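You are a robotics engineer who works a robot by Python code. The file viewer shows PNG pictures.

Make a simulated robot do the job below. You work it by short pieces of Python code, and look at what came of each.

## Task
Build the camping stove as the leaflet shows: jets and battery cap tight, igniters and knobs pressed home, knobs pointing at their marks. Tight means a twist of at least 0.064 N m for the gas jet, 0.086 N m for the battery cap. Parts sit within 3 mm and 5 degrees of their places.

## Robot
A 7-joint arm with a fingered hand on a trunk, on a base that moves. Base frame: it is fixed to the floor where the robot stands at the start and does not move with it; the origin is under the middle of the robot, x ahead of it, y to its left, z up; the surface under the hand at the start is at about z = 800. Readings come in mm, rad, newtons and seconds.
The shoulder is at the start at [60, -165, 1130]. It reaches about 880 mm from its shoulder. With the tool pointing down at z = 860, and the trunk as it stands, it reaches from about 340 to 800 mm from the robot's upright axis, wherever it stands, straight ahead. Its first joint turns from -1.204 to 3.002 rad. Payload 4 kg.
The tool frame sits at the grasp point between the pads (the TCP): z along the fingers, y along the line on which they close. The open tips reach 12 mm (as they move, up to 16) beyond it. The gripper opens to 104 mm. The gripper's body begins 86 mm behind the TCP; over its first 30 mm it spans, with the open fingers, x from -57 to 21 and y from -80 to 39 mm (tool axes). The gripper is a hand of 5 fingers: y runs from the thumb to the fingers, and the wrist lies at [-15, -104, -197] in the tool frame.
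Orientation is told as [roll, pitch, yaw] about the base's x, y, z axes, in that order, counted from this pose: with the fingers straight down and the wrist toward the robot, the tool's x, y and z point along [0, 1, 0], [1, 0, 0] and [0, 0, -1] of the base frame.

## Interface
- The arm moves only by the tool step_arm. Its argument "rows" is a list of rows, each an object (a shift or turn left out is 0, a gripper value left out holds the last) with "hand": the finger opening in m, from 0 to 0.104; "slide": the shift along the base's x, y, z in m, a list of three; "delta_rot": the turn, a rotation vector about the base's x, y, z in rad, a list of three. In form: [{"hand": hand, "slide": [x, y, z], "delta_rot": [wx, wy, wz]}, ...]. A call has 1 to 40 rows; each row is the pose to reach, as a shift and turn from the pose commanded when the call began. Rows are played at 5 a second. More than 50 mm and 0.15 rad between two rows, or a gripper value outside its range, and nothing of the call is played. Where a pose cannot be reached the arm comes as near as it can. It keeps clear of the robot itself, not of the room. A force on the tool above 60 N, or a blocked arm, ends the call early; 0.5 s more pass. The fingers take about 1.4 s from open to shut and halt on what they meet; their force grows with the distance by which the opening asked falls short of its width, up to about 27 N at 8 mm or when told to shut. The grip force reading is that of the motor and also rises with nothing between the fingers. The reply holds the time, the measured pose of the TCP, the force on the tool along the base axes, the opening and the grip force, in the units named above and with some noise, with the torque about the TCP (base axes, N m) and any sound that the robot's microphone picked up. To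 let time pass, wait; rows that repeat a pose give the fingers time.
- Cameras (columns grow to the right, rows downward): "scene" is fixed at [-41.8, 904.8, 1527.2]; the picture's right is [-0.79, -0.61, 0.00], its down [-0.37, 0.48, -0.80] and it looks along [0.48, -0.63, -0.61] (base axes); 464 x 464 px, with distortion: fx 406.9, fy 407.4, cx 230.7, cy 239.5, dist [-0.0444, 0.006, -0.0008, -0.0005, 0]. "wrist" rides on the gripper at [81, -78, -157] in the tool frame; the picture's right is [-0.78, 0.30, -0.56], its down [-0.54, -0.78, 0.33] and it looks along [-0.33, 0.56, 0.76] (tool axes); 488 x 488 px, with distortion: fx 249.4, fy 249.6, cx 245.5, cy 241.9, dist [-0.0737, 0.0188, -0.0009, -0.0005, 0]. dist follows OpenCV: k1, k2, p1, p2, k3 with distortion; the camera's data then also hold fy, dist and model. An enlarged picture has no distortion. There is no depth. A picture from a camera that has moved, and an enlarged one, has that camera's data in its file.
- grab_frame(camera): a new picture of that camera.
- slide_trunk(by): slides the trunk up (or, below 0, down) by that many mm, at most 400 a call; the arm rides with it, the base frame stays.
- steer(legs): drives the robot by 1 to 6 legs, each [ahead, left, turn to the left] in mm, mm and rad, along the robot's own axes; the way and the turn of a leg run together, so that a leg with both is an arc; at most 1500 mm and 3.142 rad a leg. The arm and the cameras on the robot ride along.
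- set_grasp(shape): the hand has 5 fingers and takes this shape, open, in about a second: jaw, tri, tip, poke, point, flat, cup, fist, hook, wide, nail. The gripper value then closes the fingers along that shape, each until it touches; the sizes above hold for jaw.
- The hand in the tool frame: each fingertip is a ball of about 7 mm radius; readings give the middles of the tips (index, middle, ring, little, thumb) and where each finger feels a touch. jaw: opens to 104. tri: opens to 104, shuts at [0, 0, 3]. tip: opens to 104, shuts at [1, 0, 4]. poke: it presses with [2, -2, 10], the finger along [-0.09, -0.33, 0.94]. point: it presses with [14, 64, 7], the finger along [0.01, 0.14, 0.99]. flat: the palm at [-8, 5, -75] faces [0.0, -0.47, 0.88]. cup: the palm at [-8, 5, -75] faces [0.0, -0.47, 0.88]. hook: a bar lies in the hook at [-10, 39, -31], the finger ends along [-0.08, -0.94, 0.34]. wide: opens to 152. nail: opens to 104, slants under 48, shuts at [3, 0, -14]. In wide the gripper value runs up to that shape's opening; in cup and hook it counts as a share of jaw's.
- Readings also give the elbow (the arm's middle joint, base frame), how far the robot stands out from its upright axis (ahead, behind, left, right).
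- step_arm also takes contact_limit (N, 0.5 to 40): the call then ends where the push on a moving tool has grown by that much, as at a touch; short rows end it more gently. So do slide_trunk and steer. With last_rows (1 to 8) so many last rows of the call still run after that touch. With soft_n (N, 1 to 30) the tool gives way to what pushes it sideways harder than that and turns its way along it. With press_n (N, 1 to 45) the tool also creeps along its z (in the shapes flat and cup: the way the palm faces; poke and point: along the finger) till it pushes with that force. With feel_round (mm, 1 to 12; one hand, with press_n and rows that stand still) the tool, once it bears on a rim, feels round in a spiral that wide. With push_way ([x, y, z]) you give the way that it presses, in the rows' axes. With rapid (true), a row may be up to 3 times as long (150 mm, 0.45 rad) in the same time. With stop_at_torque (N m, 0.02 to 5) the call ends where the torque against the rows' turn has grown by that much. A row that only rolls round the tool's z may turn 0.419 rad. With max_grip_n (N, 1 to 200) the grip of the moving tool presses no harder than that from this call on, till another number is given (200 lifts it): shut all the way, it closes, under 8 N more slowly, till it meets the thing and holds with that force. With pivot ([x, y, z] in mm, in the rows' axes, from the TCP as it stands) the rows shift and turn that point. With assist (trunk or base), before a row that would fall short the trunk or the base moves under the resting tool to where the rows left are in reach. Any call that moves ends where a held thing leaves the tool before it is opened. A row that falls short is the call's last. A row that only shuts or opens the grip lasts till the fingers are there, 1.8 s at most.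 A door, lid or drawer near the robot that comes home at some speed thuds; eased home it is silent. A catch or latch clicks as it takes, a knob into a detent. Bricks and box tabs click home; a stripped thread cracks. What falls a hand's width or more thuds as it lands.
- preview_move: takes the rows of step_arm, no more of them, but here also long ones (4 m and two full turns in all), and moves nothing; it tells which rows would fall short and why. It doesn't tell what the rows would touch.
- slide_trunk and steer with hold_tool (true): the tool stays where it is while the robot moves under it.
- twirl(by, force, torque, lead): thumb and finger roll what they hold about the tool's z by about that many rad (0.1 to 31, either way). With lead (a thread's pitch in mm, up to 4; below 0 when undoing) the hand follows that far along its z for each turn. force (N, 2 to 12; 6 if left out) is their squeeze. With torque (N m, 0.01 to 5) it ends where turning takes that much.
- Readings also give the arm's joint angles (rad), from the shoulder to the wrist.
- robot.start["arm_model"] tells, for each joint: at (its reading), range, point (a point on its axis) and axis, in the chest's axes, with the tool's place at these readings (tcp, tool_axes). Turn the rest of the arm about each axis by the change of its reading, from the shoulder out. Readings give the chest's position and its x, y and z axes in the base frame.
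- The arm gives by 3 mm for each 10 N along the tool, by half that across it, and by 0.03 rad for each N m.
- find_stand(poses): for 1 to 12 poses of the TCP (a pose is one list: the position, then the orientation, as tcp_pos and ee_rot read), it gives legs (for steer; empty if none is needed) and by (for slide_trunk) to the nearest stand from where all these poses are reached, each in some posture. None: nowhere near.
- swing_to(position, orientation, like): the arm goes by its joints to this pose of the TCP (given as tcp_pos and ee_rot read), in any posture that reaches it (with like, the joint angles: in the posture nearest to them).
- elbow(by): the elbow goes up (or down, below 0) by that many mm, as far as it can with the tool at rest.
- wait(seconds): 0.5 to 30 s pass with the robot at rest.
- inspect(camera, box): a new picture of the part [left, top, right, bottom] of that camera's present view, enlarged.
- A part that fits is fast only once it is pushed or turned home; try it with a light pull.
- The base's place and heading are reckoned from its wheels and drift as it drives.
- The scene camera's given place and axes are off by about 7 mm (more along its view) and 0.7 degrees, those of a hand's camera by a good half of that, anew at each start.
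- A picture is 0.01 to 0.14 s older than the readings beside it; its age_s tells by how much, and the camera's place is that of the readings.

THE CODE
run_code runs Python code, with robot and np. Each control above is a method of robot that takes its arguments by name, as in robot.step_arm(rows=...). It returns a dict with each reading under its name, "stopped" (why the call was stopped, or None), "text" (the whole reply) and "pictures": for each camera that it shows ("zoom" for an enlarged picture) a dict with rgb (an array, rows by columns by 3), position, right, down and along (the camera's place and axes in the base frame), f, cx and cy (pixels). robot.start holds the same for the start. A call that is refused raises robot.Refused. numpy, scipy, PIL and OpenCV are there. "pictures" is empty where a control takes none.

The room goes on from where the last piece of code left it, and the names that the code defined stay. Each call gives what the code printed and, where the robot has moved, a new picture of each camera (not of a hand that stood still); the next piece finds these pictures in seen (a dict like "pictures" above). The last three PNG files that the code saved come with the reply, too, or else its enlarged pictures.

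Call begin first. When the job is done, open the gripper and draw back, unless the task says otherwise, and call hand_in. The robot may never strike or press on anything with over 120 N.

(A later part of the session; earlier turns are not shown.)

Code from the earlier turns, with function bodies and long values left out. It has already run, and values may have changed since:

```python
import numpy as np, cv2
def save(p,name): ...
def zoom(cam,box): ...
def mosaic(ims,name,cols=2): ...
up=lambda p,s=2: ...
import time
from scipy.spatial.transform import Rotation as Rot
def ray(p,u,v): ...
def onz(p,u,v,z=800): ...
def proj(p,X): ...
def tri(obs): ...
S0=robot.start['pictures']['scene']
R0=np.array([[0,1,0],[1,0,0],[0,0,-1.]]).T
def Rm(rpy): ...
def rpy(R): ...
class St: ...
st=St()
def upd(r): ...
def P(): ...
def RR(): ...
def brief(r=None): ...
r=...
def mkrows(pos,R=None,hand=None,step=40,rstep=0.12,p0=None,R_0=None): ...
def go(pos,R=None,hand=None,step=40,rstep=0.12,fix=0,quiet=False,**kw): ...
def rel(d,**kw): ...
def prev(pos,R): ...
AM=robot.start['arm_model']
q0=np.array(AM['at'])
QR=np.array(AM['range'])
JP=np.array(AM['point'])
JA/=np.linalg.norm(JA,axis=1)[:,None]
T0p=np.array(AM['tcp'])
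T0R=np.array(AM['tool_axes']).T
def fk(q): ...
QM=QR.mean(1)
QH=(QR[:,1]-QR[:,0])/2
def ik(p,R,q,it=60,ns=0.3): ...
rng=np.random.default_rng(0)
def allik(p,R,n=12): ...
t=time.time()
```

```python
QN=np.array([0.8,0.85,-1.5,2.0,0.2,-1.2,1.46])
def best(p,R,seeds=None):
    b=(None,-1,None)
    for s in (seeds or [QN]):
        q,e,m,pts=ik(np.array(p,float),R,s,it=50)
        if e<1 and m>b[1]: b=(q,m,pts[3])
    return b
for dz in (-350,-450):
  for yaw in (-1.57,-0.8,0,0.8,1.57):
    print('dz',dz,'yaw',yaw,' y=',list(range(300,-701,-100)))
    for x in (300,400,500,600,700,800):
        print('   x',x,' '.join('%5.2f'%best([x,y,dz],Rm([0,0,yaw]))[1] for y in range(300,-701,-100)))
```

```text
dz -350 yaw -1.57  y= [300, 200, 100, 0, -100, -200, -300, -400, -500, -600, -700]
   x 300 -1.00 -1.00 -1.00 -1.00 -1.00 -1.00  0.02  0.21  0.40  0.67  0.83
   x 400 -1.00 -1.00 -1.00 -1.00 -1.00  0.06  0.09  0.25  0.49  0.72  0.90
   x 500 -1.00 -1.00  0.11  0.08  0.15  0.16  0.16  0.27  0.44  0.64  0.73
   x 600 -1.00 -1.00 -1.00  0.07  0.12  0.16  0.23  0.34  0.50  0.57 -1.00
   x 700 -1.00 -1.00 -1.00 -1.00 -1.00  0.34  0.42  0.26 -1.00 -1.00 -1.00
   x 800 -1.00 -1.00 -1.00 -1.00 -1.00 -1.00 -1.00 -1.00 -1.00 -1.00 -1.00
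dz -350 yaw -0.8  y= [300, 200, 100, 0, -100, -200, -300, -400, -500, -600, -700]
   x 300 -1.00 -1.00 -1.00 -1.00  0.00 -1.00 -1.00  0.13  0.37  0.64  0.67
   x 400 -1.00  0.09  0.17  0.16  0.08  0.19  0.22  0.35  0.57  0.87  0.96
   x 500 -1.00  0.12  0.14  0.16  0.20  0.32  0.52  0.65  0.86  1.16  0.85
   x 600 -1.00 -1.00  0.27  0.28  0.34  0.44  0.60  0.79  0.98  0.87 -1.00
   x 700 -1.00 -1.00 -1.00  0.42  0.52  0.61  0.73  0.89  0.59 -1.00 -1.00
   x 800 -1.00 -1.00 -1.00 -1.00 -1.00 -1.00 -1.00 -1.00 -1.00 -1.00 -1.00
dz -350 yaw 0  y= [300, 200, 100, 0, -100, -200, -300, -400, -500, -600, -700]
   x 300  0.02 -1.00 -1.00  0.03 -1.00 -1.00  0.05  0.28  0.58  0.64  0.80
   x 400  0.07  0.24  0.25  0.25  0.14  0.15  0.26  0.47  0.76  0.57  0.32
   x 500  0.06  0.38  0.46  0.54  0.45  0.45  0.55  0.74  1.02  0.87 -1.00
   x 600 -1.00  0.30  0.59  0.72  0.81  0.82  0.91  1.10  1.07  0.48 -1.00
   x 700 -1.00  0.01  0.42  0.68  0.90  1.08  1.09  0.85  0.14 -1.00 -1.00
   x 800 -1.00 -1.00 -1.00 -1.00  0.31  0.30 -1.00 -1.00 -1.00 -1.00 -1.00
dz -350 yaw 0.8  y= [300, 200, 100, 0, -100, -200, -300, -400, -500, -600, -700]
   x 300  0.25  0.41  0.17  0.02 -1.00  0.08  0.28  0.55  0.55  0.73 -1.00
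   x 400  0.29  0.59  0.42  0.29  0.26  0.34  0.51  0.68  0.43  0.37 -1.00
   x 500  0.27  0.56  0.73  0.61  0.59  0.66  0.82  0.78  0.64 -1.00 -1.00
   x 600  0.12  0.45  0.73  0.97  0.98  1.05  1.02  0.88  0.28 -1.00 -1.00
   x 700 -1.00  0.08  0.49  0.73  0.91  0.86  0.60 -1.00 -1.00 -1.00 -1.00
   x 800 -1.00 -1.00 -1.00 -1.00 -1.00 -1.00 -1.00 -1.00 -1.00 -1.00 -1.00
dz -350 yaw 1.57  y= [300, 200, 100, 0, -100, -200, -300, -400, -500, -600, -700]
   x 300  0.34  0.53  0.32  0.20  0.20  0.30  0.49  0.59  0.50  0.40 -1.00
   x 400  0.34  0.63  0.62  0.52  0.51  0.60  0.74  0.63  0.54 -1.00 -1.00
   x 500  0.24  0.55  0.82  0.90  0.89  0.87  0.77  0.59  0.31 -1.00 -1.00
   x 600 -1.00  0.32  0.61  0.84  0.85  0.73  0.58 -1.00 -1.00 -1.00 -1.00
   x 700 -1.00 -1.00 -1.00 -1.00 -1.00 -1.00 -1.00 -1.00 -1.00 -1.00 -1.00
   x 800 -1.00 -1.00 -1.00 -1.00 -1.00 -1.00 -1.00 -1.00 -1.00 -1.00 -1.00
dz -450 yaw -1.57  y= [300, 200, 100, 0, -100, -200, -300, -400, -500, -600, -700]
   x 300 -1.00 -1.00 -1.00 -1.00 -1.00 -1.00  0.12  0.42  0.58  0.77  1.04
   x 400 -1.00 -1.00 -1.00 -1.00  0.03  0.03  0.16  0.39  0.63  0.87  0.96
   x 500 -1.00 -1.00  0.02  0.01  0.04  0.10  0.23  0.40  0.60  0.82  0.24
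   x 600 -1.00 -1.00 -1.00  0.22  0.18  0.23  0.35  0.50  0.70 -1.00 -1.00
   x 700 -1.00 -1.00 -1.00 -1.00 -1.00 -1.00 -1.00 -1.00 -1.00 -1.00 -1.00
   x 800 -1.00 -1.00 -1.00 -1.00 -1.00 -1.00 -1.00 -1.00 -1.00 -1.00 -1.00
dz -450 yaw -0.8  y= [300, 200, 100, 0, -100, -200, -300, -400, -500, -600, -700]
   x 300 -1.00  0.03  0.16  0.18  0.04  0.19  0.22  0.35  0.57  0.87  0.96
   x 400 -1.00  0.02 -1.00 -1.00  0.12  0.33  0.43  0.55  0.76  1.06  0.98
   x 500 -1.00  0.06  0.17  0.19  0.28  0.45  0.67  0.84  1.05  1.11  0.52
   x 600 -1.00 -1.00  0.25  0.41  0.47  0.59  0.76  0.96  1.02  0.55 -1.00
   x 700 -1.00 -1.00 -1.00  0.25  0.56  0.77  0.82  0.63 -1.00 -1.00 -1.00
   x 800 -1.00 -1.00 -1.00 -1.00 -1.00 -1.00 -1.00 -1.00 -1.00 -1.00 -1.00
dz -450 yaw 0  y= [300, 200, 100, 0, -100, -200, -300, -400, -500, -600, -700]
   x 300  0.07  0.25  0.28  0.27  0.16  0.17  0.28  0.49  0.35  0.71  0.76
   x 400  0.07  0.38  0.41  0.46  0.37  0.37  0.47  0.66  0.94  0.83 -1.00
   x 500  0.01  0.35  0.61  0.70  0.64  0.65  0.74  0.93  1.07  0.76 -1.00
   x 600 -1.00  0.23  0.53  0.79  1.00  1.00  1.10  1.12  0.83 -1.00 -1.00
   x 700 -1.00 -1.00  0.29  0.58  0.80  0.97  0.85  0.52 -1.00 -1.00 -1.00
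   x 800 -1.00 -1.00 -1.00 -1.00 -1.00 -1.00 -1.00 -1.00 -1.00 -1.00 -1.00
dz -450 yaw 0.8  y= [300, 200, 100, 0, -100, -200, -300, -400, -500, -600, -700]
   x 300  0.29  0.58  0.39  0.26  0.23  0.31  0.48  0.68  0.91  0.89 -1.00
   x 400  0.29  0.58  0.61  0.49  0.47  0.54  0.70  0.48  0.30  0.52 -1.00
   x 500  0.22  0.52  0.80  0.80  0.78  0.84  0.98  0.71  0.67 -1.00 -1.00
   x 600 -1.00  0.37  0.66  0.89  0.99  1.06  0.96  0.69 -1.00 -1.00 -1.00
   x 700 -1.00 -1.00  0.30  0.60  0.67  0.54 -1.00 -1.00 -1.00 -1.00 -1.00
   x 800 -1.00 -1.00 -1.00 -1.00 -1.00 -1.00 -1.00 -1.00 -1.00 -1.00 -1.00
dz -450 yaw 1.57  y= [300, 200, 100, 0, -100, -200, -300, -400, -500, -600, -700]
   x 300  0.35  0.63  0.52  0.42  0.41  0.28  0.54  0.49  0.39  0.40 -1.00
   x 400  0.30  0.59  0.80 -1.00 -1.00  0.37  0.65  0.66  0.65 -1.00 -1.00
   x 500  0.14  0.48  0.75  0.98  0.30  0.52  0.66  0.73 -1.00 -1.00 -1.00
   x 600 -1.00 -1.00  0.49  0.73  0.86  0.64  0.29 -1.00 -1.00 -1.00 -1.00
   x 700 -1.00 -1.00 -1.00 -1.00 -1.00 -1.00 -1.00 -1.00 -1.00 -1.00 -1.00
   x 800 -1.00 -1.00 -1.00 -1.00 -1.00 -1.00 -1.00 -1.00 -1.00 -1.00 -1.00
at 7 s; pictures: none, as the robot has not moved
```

```python
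r=upd(robot.step_arm(rows=[{'hand':0.05}]))
r=upd(robot.slide_trunk(by=130));brief()
r=upd(robot.steer(legs=[[-80,150,0]]));print(r['text'])
def chest(): return np.array(st.r['chest position']),np.array(st.r['chest axes']).T
def tochest(p,R):
    c,C=chest(); return C.T@(np.array(p,float)-c),C.T@R
tp=[470,-30,1080];tR=Rm([0,0,0.3])
q,m,el=best(*tochest(tp,tR));print(q,m,el)
```

```text
t 10.5 p [466.8, -233.0, 1257.8] rot [0.002, 0.005, 0.0] F [0.2, 0.3, -0.1] T [0.0, 0.02, -0.02] w 49.4 g 0.0 stop None
time: 12.6
tcp_pos: [386.5, -89.3, 1258.3]
ee_rot: [0.002, 0.001, -0.002]
ft_force: [0.1, 1.0, 0.6]
torque: [0.02, 0.01, -0.02]
width: 49.4
gripper_force: 0.2
shape: tip
fingertips: [[0.0, 31.3, 3.2], [-9.2, -4.5, -47.1], [-25.8, -7.5, -55.2], [-36.1, -8.3, -61.3], [0.2, -32.7, 2.9]]
joint angles: [-0.105, 2.22, 0.449, 2.086, 1.817, -1.009, 0.82]
elbow: [19.8, -285.0, 1470.7]
trunk travel left (down, up): [-756.0, 154.0]
robot x, y, heading: [-77.4, 148.5, 0.002]
stands out: [519.0, 240.0, 240.0, 517.0]
chest position: [-78.8, 141.6, 1260.8]
chest axes: [[1.0, -0.0042, -0.0013], [0.0042, 1.0, 0.0031], [0.0013, -0.0031, 1.0]]
[ 1.39  1.06 -1.29  1.96  1.16 -1.18  0.63] 0.5484313327817485 [ 239.57 -448.62  -26.73]
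at 13 s; pictures: scene, wrist
```

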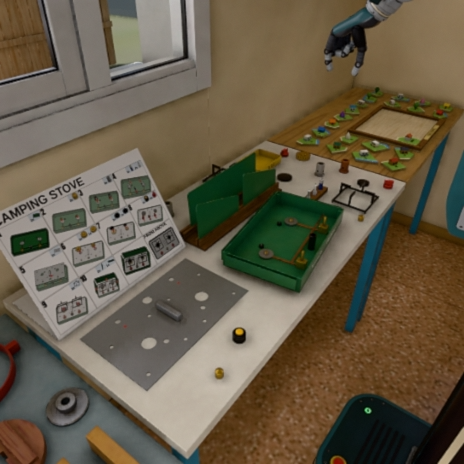

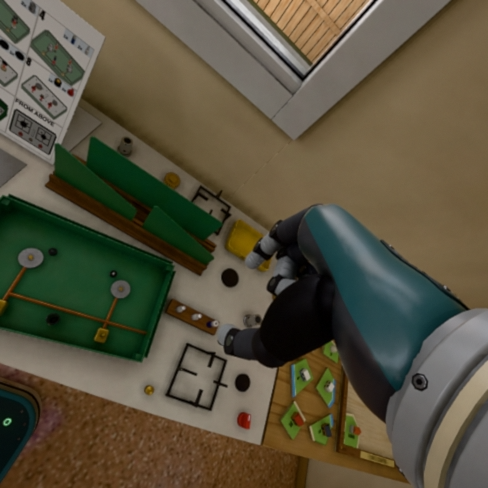

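```python
r=upd(robot.swing_to(position=tp,orientation=[0,0,0.3],like=q.tolist()));print(r['text'])
def fkw(q=None):
    c,C=chest();p,R,_,_=fk(np.array(st.r['joint angles']) if q is None else q);return c+C@p,rpy(C@R)
print(fkw())
```

```text
time: 16.0
tcp_pos: [470.3, -30.9, 1079.4]
ee_rot: [0.001, -0.003, 0.301]
ft_force: [0.1, 0.2, 0.2]
torque: [0.02, 0.01, 0.01]
width: 49.4
gripper_force: 0.0
shape: tip
fingertips: [[0.0, 31.3, 3.2], [-9.2, -4.5, -47.1], [-25.8, -7.5, -55.2], [-36.1, -8.3, -61.3], [0.2, -32.7, 2.9]]
joint angles: [1.37, 1.058, -1.251, 1.981, 1.161, -1.208, 0.637]
elbow: [161.2, -310.6, 1224.0]
trunk travel left (down, up): [-756.0, 154.0]
robot x, y, heading: [-77.5, 148.7, 0.002]
stands out: [601.0, 240.0, 240.0, 530.0]
chest position: [-75.8, 142.1, 1255.8]
chest axes: [[1.0, -0.0043, -0.0023], [0.0043, 1.0, 0.0031], [0.0023, -0.0032, 1.0]]
(array([ 469.39,  -28.01, 1081.8 ]), array([-0. , -0. ,  0.3]))
at 16 s; pictures: scene, wrist
```

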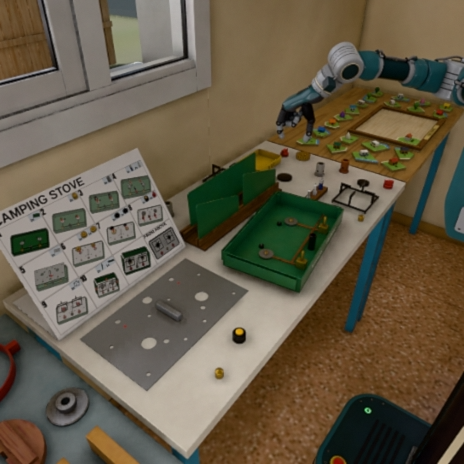

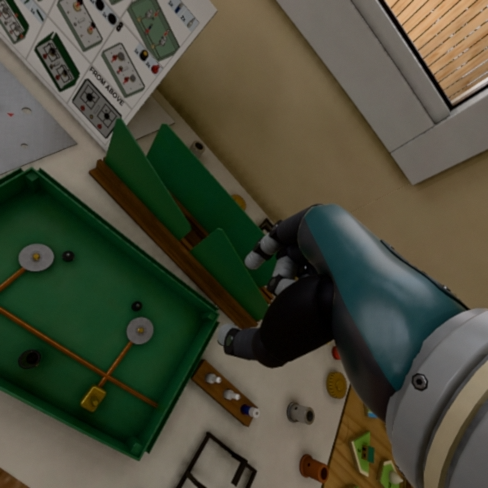

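```python
def hires(cam='wrist',n=3,S=3.0,box=None):
    W=488 if cam=='wrist' else 464
    f0,c0=(249.4,(245.5,241.9)) if cam=='wrist' else (406.9,(230.7,239.5))
    tiles=[]
    e=np.linspace(0,W,n+1)
    for j in range(n):
        for i in range(n):
            b=[max(0,e[i]-4),max(0,e[j]-4),min(W,e[i+1]+4),min(W,e[j+1]+4)]
            tiles.append(zoom(cam,b))
    F=f0*S;N=int(W*S*1.06);cx=cy=N/2
    acc=np.zeros((N,N,3),np.float32);wt=np.zeros((N,N),np.float32)
    for t in tiles:
        s=F/t['f'];M=np.array([[s,0,cx-s*t['cx']],[0,s,cy-s*t['cy']]])
        im=t['rgb'].astype(np.float32);h,w=im.shape[:2]
        ww=np.minimum.outer(np.minimum(np.arange(h),np.arange(h)[::-1]),np.minimum(np.arange(w),np.arange(w)[::-1])).clip(0,12).astype(np.float32)
        a=cv2.warpAffine(im,M,(N,N),flags=cv2.INTER_CUBIC,borderMode=cv2.BORDER_REPLICATE);m=cv2.warpAffine(ww,M,(N,N))
        acc+=a*m[...,None];wt+=m
    out=dict(tiles[0]);out.update(rgb=(acc/np.maximum(wt,1e-6)[...,None]).clip(0,255).astype(np.uint8),f=F,cx=cx,cy=cy)
    out['tcp']=P();out['R']=RR();out['q']=st.r['joint angles'];out['base']=st.r['robot x, y, heading']
    return out
t=time.time();H=hires();print(time.time()-t,H['rgb'].shape);save(H,'a.png')
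print({k:v for k,v in H.items() if k!='rgb'})
print(H['R'].T@(H['position']-H['tcp']),H['R'].T@H['right'],H['R'].T@H['along'])
for i in range(4):
    r=robot.grab_frame(camera='wrist');print(r.keys(),r['pictures']['wrist']['position'],r['pictures']['wrist']['along']*100)
```

```text
7.8229663372039795 (1551, 1551, 3)
{'position': array([ 371.5,   23.7, 1237.5]), 'right': array([ 0.51, -0.66,  0.56]), 'down': array([-0.58, -0.74, -0.34]), 'along': array([ 0.63, -0.15, -0.76]), 'f': 748.2, 'cx': 775.5, 'cy': 775.5, 'age_s': 0.029, 'tcp': array([ 470.3,  -30.9, 1079.4]), 'R': array([[-0.3 ,  0.96,  0.  ],
       [ 0.96,  0.3 ,  0.  ],
       [ 0.  ,  0.  , -1.  ]]), 'q': [1.37, 1.058, -1.251, 1.981, 1.161, -1.208, 0.637], 'base': [-77.5, 148.7, 0.002]}
[  81.6   -77.7  -158.25] [-0.78  0.3  -0.56] [-0.33  0.56  0.76]
dict_keys(['stopped', 'text', 'taken', 'pictures']) [ 371.5   23.7 1237.5] [ 63.27 -15.22 -75.94]
dict_keys(['stopped', 'text', 'taken', 'pictures']) [ 371.5   23.7 1237.5] [ 63.27 -15.22 -75.94]
dict_keys(['stopped', 'text', 'taken', 'pictures']) [ 371.5   23.7 1237.5] [ 63.27 -15.22 -75.94]
dict_keys(['stopped', 'text', 'taken', 'pictures']) [ 371.5   23.7 1237.5] [ 63.27 -15.22 -75.94]
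at 16 s; pictures: a.png
```

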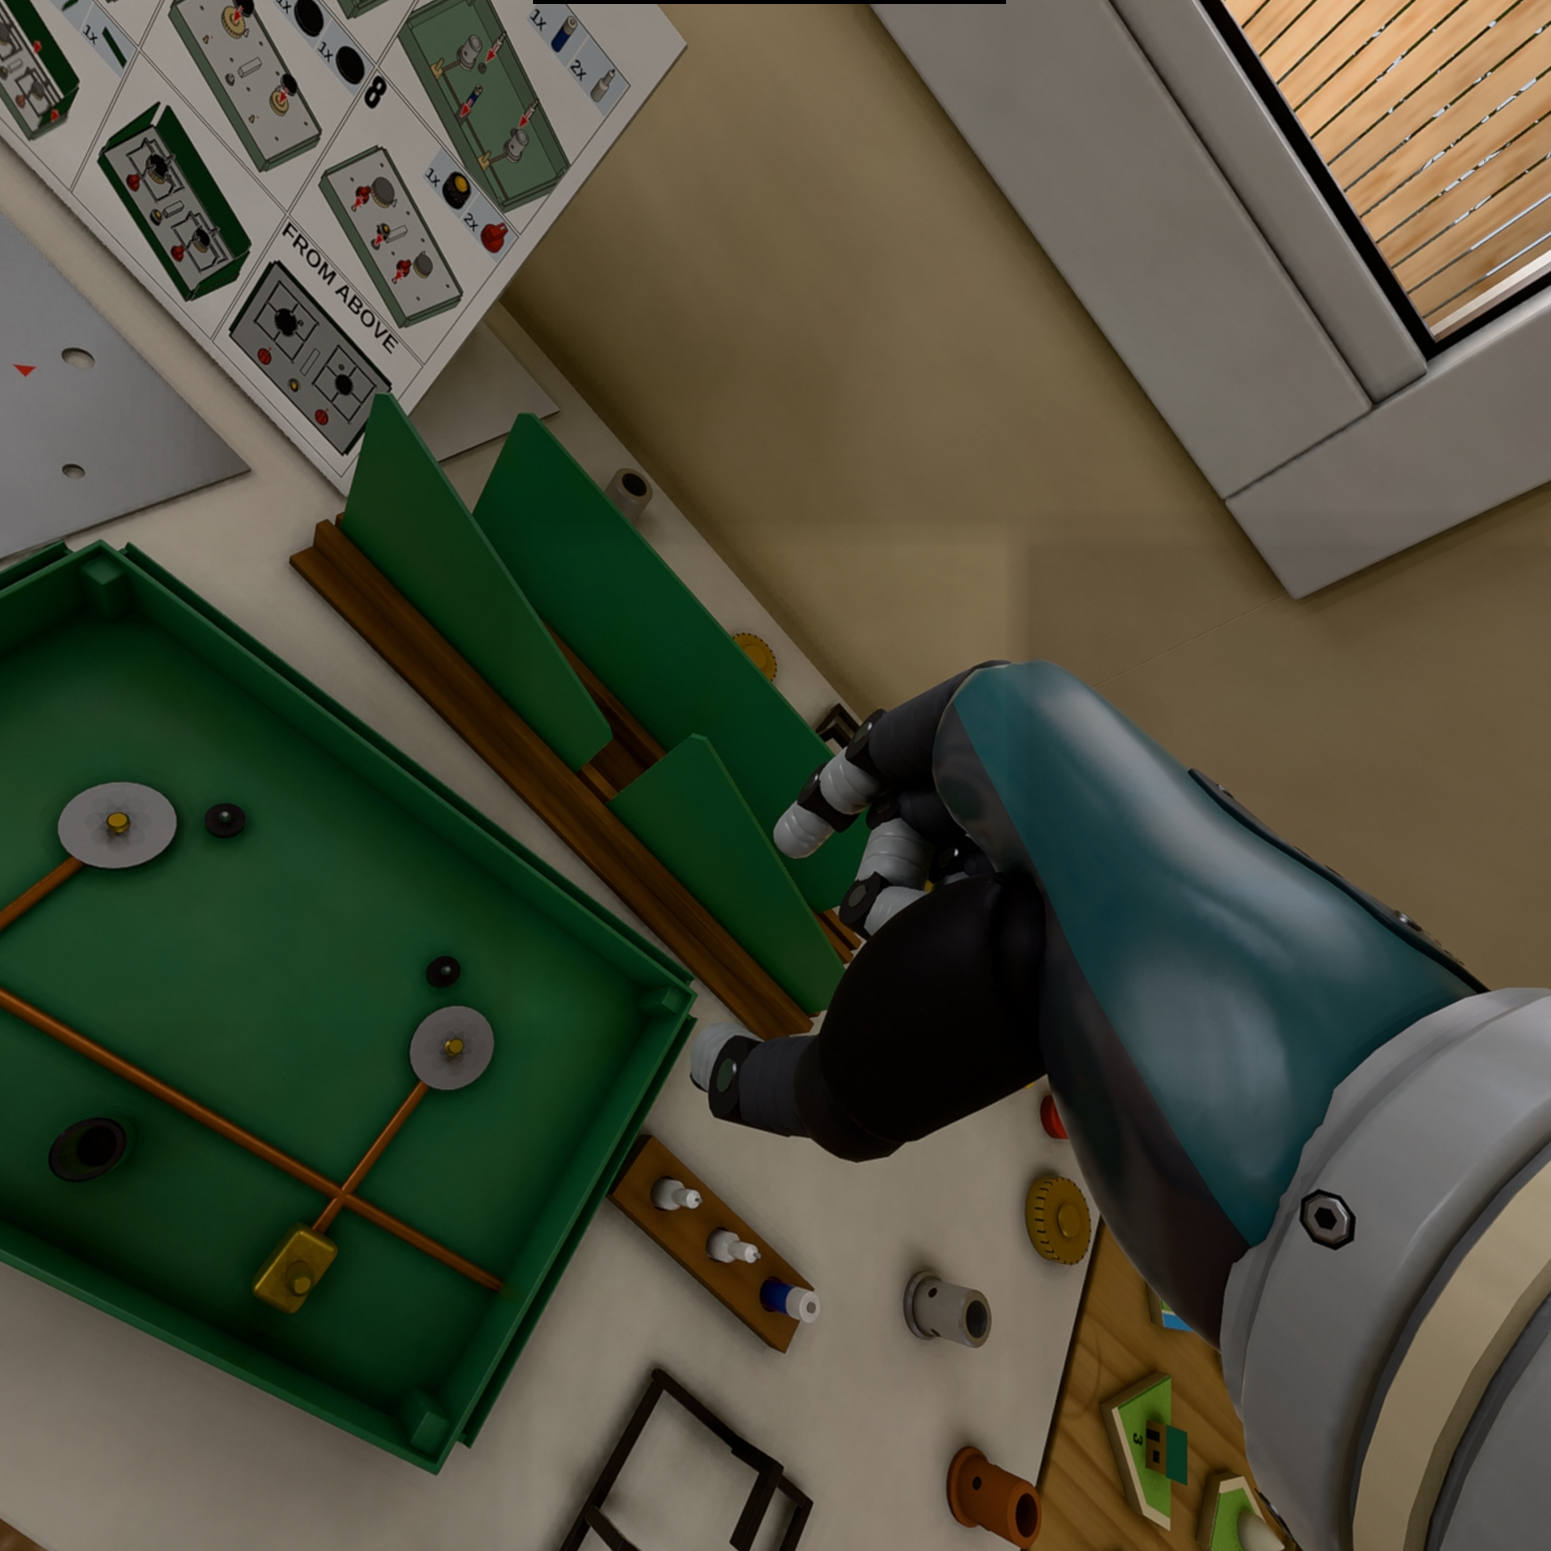

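```python
V=[H]
views=[([400,60,1010],[0,0,0]),([420,80,1000],[0,0,0.9]),([430,60,990],[0,0,1.6]),([400,160,1020],[0,0.35,0.7]),([380,120,1010],[0.3,0.25,0.0]),([400,-20,1010],[0,0,-0.7]),([420,-120,1010],[0.25,0.0,-0.3]),([480,-200,1020],[0,0.2,0.4])]
for pos,o in views:
    t=prev(pos,o).split('\n')[0]
    if 'every row' not in t: print('skip',pos,o,t);continue
    go(pos,o);r=upd(robot.wait(seconds=0.5));print(r['joint angles'],r['elbow'])
    V.append(hires())
mosaic([cv2.resize(v['rgb'],(517,517),interpolation=cv2.INTER_AREA) for v in V],'a.png',3)
```

```text
t 17.3 p [398.4, 63.0, 1014.0] rot [-0.003, 0.001, 0.0] F [-0.9, 0.2, -0.7] T [-0.01, -0.03, 0.0] w 49.4 g 0.0 stop None
[1.241, 0.833, -1.354, 2.244, 0.747, -1.543, 1.344] [211.0, -258.3, 1179.4]
t 19.8 p [421.9, 78.8, 998.2] rot [0.001, 0.0, 0.906] F [0.5, 0.2, 0.8] T [-0.03, -0.01, 0.02] w 49.4 g 0.1 stop None
[1.279, 0.922, -1.403, 2.002, 1.264, -0.946, 0.195] [190.0, -280.8, 1196.1]
t 22.0 p [429.1, 61.0, 989.4] rot [-0.004, 0.0, 1.604] F [0.2, -0.6, -0.2] T [-0.03, 0.02, -0.01] w 49.4 g 0.0 stop None
[1.26, 0.84, -1.349, 1.688, 1.847, -1.138, -0.89] [207.7, -260.0, 1187.0]
t 24.8 p [397.5, 160.1, 1020.3] rot [-0.003, 0.358, 0.696] F [0.5, -0.2, 0.4] T [0.02, 0.0, 0.0] w 49.4 g 0.1 stop None
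[1.508, 0.522, -1.534, 1.848, 1.346, -1.36, 0.639] [285.1, -169.9, 1237.8]
t 27.2 p [383.2, 117.8, 1009.9] rot [0.306, 0.25, -0.001] F [0.3, -0.9, 0.4] T [0.02, -0.02, -0.01] w 49.4 g 0.0 stop None
[1.34, 0.82, -1.456, 2.136, 1.072, -1.265, 1.478] [223.5, -256.4, 1205.6]
t 29.5 p [398.7, -20.0, 1007.5] rot [-0.002, -0.005, -0.706] F [-0.4, -0.2, -0.7] T [0.02, 0.03, -0.01] w 49.4 g 0.2 stop None
[1.41, 0.862, -1.557, 2.199, 0.829, -1.829, 1.965] [212.5, -267.6, 1217.7]
t 31.3 p [422.5, -121.2, 1011.5] rot [0.255, 0.001, -0.301] F [-0.3, -0.5, -0.9] T [0.02, 0.01, 0.02] w 49.4 g 0.0 stop None
[1.332, 1.386, -1.496, 2.147, 0.901, -0.99, 1.342] [62.6, -350.8, 1235.4]
t 33.6 p [478.2, -199.4, 1019.4] rot [-0.003, 0.195, 0.407] F [0.0, 0.7, -0.7] T [-0.03, 0.02, -0.03] w 49.4 g 0.0 stop None
[1.396, 1.208, -1.422, 1.587, 1.518, -1.105, -0.037] [116.2, -329.0, 1242.5]
at 34 s; pictures: scene, wrist, a.png
```

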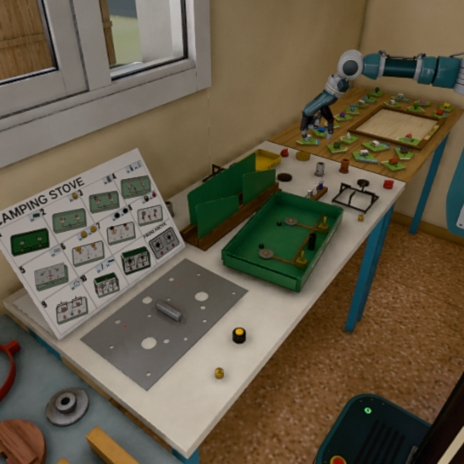

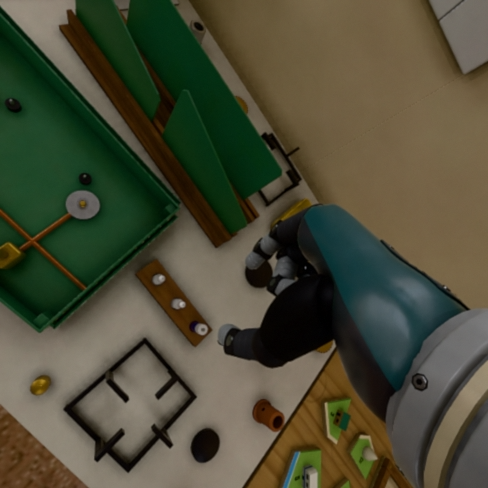

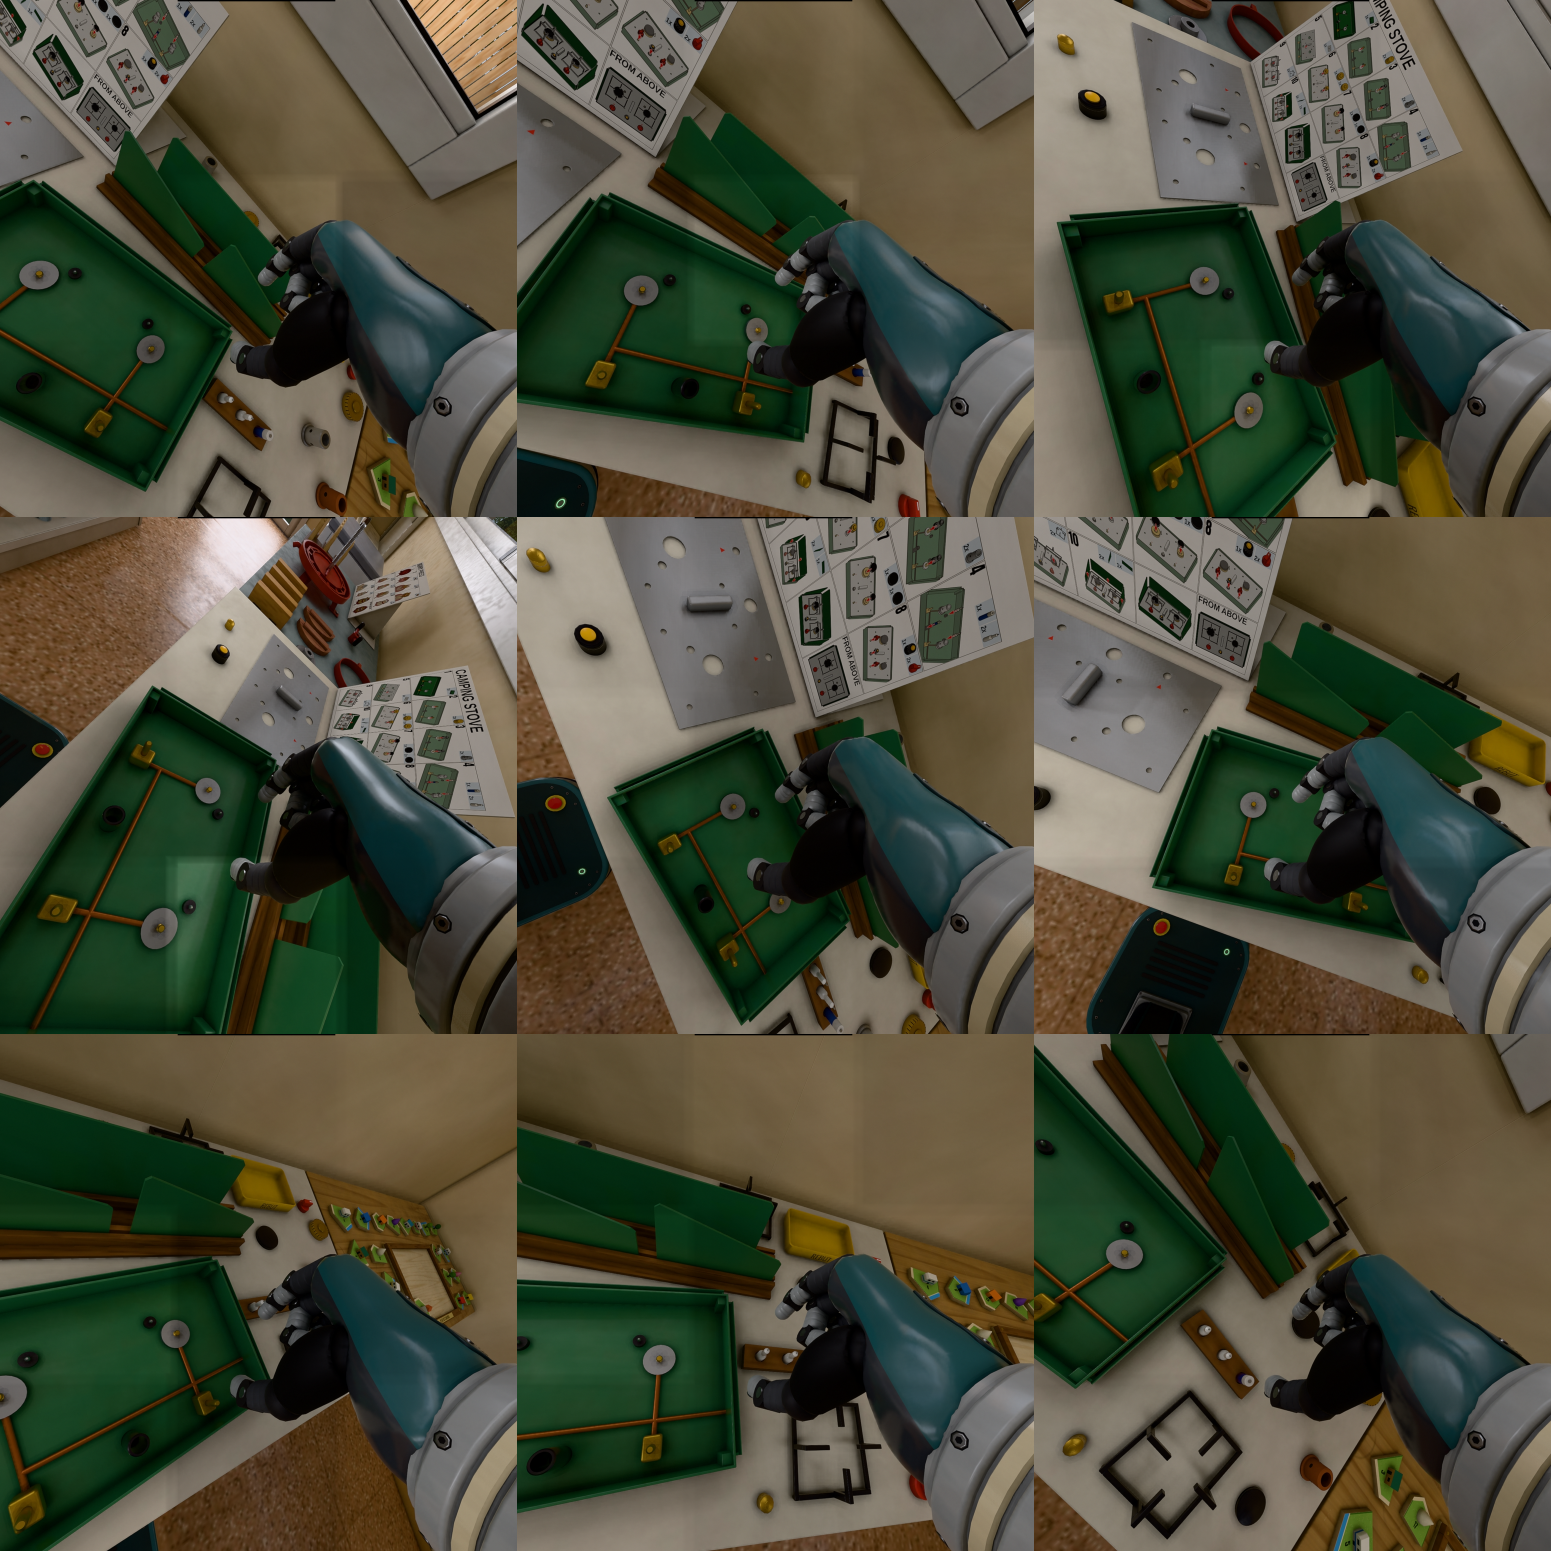

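```python
from scipy.optimize import least_squares
from scipy.sparse import lil_matrix
def CR(p): 
    M=np.array([p['right'],p['down'],p['along']]).T;U,_,Vt=np.linalg.svd(M);return U@Vt
cam_t=np.mean([v['R'].T@(v['position']-v['tcp']) for v in V],0);cam_R=Rot.from_matrix([v['R'].T@CR(v) for v in V]).mean().as_matrix()
print(cam_t,cam_R.T,np.std([v['R'].T@(v['position']-v['tcp']) for v in V],0))
handmask=np.full((1551,1551),255,np.uint8)
cv2.fillPoly(handmask,[np.array([[760,830],[860,690],[1000,640],[1100,660],[1551,960],[1551,1551],[1200,1551],[1200,1350],[1020,1110],[860,1180],[670,1110],[670,1010],[800,1000]])],0)
sift=cv2.SIFT_create(6000,contrastThreshold=0.02)
def feats(v):
    if 'kp' not in v:
        g=cv2.createCLAHE(2.0,(8,8)).apply(cv2.cvtColor(v['rgb'],cv2.COLOR_RGB2GRAY))
        k,d=sift.detectAndCompute(g,handmask if v['rgb'].shape[0]==1551 else None);v['kp']=np.array([x.pt for x in k]);v['ks']=np.array([x.size for x in k]);v['de']=d
    return v['kp'],v['de']
def dirs(v,uv): 
    d=np.c_[(uv[:,0]-v['cx'])/v['f'],(uv[:,1]-v['cy'])/v['f'],np.ones(len(uv))];return d/np.linalg.norm(d,axis=1)[:,None]
bf=cv2.BFMatcher()
def match(a,b,gate=0.02):
    ka,da=feats(a);kb,db=feats(b)
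    m=[x for x,y in bf.knnMatch(da,db,k=2) if x.distance<0.72*y.distance]
    if not m: return np.zeros((0,3)),np.zeros((0,3))
    ia=np.array([x.queryIdx for x in m]);ib=np.array([x.trainIdx for x in m])
    A=dirs(a,ka[ia]);B=dirs(b,kb[ib]);Aw=A@CR(a).T;Bw=B@CR(b).T;t=b['position']-a['position']
    n=np.cross(t,Aw);n/=np.linalg.norm(n,axis=1)[:,None]
    ok=(np.abs((n*Bw).sum(1))<gate)&(a['ks'][ia]<14)
    return A[ok],B[ok]
PM={}
for i in range(len(V)):
    for j in range(i+1,len(V)):
        A,B=match(V[i],V[j])
        if len(A)>=8: PM[i,j]=(A,B)
print({k:len(v[0]) for k,v in PM.items()})
def campose(v,x):
    C=CR(v);return v['position']+C@x[:3],C@Rot.from_rotvec(x[3:6]/1000).as_matrix()
def res(x,per=False):
    out=[];ps=[]
    for k,v in enumerate(V):
        o,C=campose(v,x[:6]+(x[7+6*k:13+6*k] if per else 0));ps.append((o,C))
    for (i,j),(A,B) in PM.items():
        s=np.array([1,1,1+x[6]/1000]);Aw=(A*s)@ps[i][1].T;Bw=(B*s)@ps[j][1].T;t=ps[j][0]-ps[i][0];t/=np.linalg.norm(t)
        n1=np.cross(t,Aw);n2=np.cross(t,Bw)
        out.append((n1*Bw).sum(1)/np.sqrt((n1**2).sum(1)+(n2**2).sum(1))*748)
    return np.concatenate(out)
s=least_squares(res,np.zeros(7),loss='soft_l1',f_scale=0.5);print(s.x,np.median(np.abs(res(np.zeros(7)))),np.median(np.abs(s.fun)))
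def res2(x): return np.r_[res(x,True),(x[7:].reshape(-1,6)/np.array([.3,.3,.3,.7,.7,.7])).ravel()*0.5]
s2=least_squares(res2,np.r_[s.x,np.zeros(6*len(V))],loss='cauchy',f_scale=0.7);print(s2.x[:7],np.median(np.abs(s2.fun)));print(s2.x[7:].reshape(-1,6))
```

```text
[  81.74  -78.12 -156.94] [[-0.78  0.3  -0.56]
 [-0.53 -0.78  0.33]
 [-0.33  0.56  0.76]] [0.56 0.75 0.67]
{(0, 1): 395, (0, 2): 186, (0, 3): 17, (0, 4): 445, (0, 5): 319, (0, 6): 52, (0, 7): 45, (0, 8): 92, (1, 2): 111, (1, 3): 11, (1, 4): 290, (1, 5): 306, (1, 6): 22, (1, 7): 19, (1, 8): 13, (2, 3): 261, (2, 4): 472, (2, 5): 255, (2, 6): 12, (2, 7): 16, (3, 4): 47, (3, 5): 41, (4, 5): 732, (4, 6): 27, (4, 7): 18, (4, 8): 27, (5, 6): 66, (5, 7): 39, (5, 8): 36, (6, 7): 69, (6, 8): 27, (7, 8): 39}
[ 0.08 -5.19 -6.05 -1.33  0.09 -6.68  4.72] 1.6879779347141335 0.9130913758228153
[-2.71 -4.26 -1.68 -0.2  -0.11 -3.6   0.23] 0.128958764053911
[[-0.86  0.27 -0.05 -1.51 -0.58  0.14]
 [ 1.74 -0.03 -0.46  1.15 -0.13 -2.16]
 [ 2.54 -0.94  0.09 -0.55 -5.6   0.3 ]
 [-0.21 -0.04  0.65 -0.36 -0.05  1.68]
 [ 0.15  0.08 -0.64  1.15  1.2   0.01]
 [ 0.04  0.97  1.21  0.54  0.02  0.01]
 [-0.17 -0.18 -0.02  0.26 -0.25 -0.18]
 [ 0.04 -0.07  0.08 -0.14  0.38 -1.07]
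 [ 0.11  0.03 -0.02 -0.34  0.19  0.17]]
at 34 s; pictures: none, as the robot has not moved
```

```python
def res2(x):
    r=res(np.r_[x[:6],0,x[7:]],True);r=np.sign(r)*np.sqrt(2*0.25*np.log1p(r**2/(2*0.25)))/0.25
    return np.r_[r,(x[7:].reshape(-1,6)/np.array([.8,.8,.8,1.5,1.5,1.5])).ravel(),x[6]]
s2=least_squares(res2,s2.x);print(s2.x[:7]);print(s2.x[7:].reshape(-1,6))
Jc=np.linalg.inv(s2.jac.T@s2.jac);print(np.sqrt(np.diag(Jc))[:6])
MX=s2.x[:6].copy()
def setpose(v,o,C):
    w=dict(v);w.update(position=o,right=C[:,0],down=C[:,1],along=C[:,2]);return w
def cal(v): return setpose(v,*campose(v,MX))
VR=[setpose(v,*campose(v,s2.x[:6]+s2.x[7+6*k:13+6*k])) for k,v in enumerate(V)]
def ortho(v,c,half,z,s=4,grid=10,gain=1.0,ang=0):
    # top view: up = +x, left = +y
    hx,hy=(half,half) if np.isscalar(half) else half
    Hh,Ww=int(2*hx*s),int(2*hy*s)
    jj,ii=np.meshgrid(np.arange(Ww),np.arange(Hh))
    a=hx-ii/s;b=hy-jj/s
    X=np.stack([c[0]+a*np.cos(ang)-b*np.sin(ang),c[1]+a*np.sin(ang)+b*np.cos(ang),np.full(ii.shape,z,float)],-1).reshape(-1,3)
    uv=proj(v,X).reshape(Hh,Ww,2).astype(np.float32)
    im=cv2.remap(v['rgb'],uv[...,0],uv[...,1],cv2.INTER_CUBIC)
    im=(255*(im/255.)**(1/gain)).astype(np.uint8).copy()
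    if grid:
        ov=im.copy();cx_,cy_=(c[0],c[1]) if ang==0 else (0,0)
        for x in np.arange(np.ceil((cx_-hx)/grid)*grid,cx_+hx,grid):
            i=int(round((cx_+hx-x)*s));cv2.line(ov,(0,i),(Ww,i),(0,255,255),1);cv2.putText(im,'%g'%x,(0,i-2),0,0.4,(255,255,0),1);cv2.putText(ov,'%g'%x,(0,i-2),0,0.4,(255,255,0),1)
        for y in np.arange(np.ceil((cy_-hy)/grid)*grid,cy_+hy,grid):
            j=int(round((cy_+hy-y)*s));cv2.line(ov,(j,0),(j,Hh),(0,255,255),1);cv2.putText(im,'%g'%y,(j+2,12),0,0.4,(255,255,0),1);cv2.putText(ov,'%g'%y,(j+2,12),0,0.4,(255,255,0),1)
        im=cv2.addWeighted(im,0.75,ov,0.25,0)
    return im
def crop(v,X,half=30,out=380,gain=1.3,marks=None):
    u=proj(v,X);d=np.dot(np.array(X)-v['position'],v['along']);h=half*v['f']/d;s=out/(2*h)
    M=np.array([[s,0,out/2-s*u[0]],[0,s,out/2-s*u[1]]])
    w=dict(v);w.update(rgb=(255*(cv2.warpAffine(v['rgb'],M,(out,out),flags=cv2.INTER_CUBIC)/255.)**(1/gain)).astype(np.uint8),f=v['f']*s,cx=v['cx']*s+M[0,2],cy=v['cy']*s+M[1,2])
    w.pop('kp',None)
    return w
mosaic([ortho(VR[k],[400,55],(150,210),815,s=3.6,grid=20,gain=1.4) for k in (2,)],'a.png',1)
mosaic([ortho(VR[k],[400,55],(150,210),850,s=3.6,grid=20,gain=1.4) for k in (1,)],'b.png',1)
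```

```text
[-2.51 -4.07 -0.14 -0.47 -0.51 -2.28 -0.  ]
[[-1.37  0.65 -0.15 -0.97  0.17  0.39]
 [ 1.05 -0.08 -0.61  1.45  0.51 -1.75]
 [ 2.18 -1.25 -0.22 -1.56 -4.68  0.4 ]
 [-0.92  0.21  0.31 -1.46  1.48  1.47]
 [-0.13 -0.19 -0.69  1.59  2.25  0.37]
 [-0.2   0.82  1.15  1.51  0.61  0.43]
 [-0.94 -0.56 -0.08 -0.1  -0.4  -0.02]
 [ 0.45 -0.25  0.21 -0.62 -0.85 -1.65]
 [-0.13  0.65  0.09  0.14  0.91  0.38]]
[0.82 0.62 1.37 1.16 0.95 1.69]
at 34 s; pictures: a.png, b.png
```

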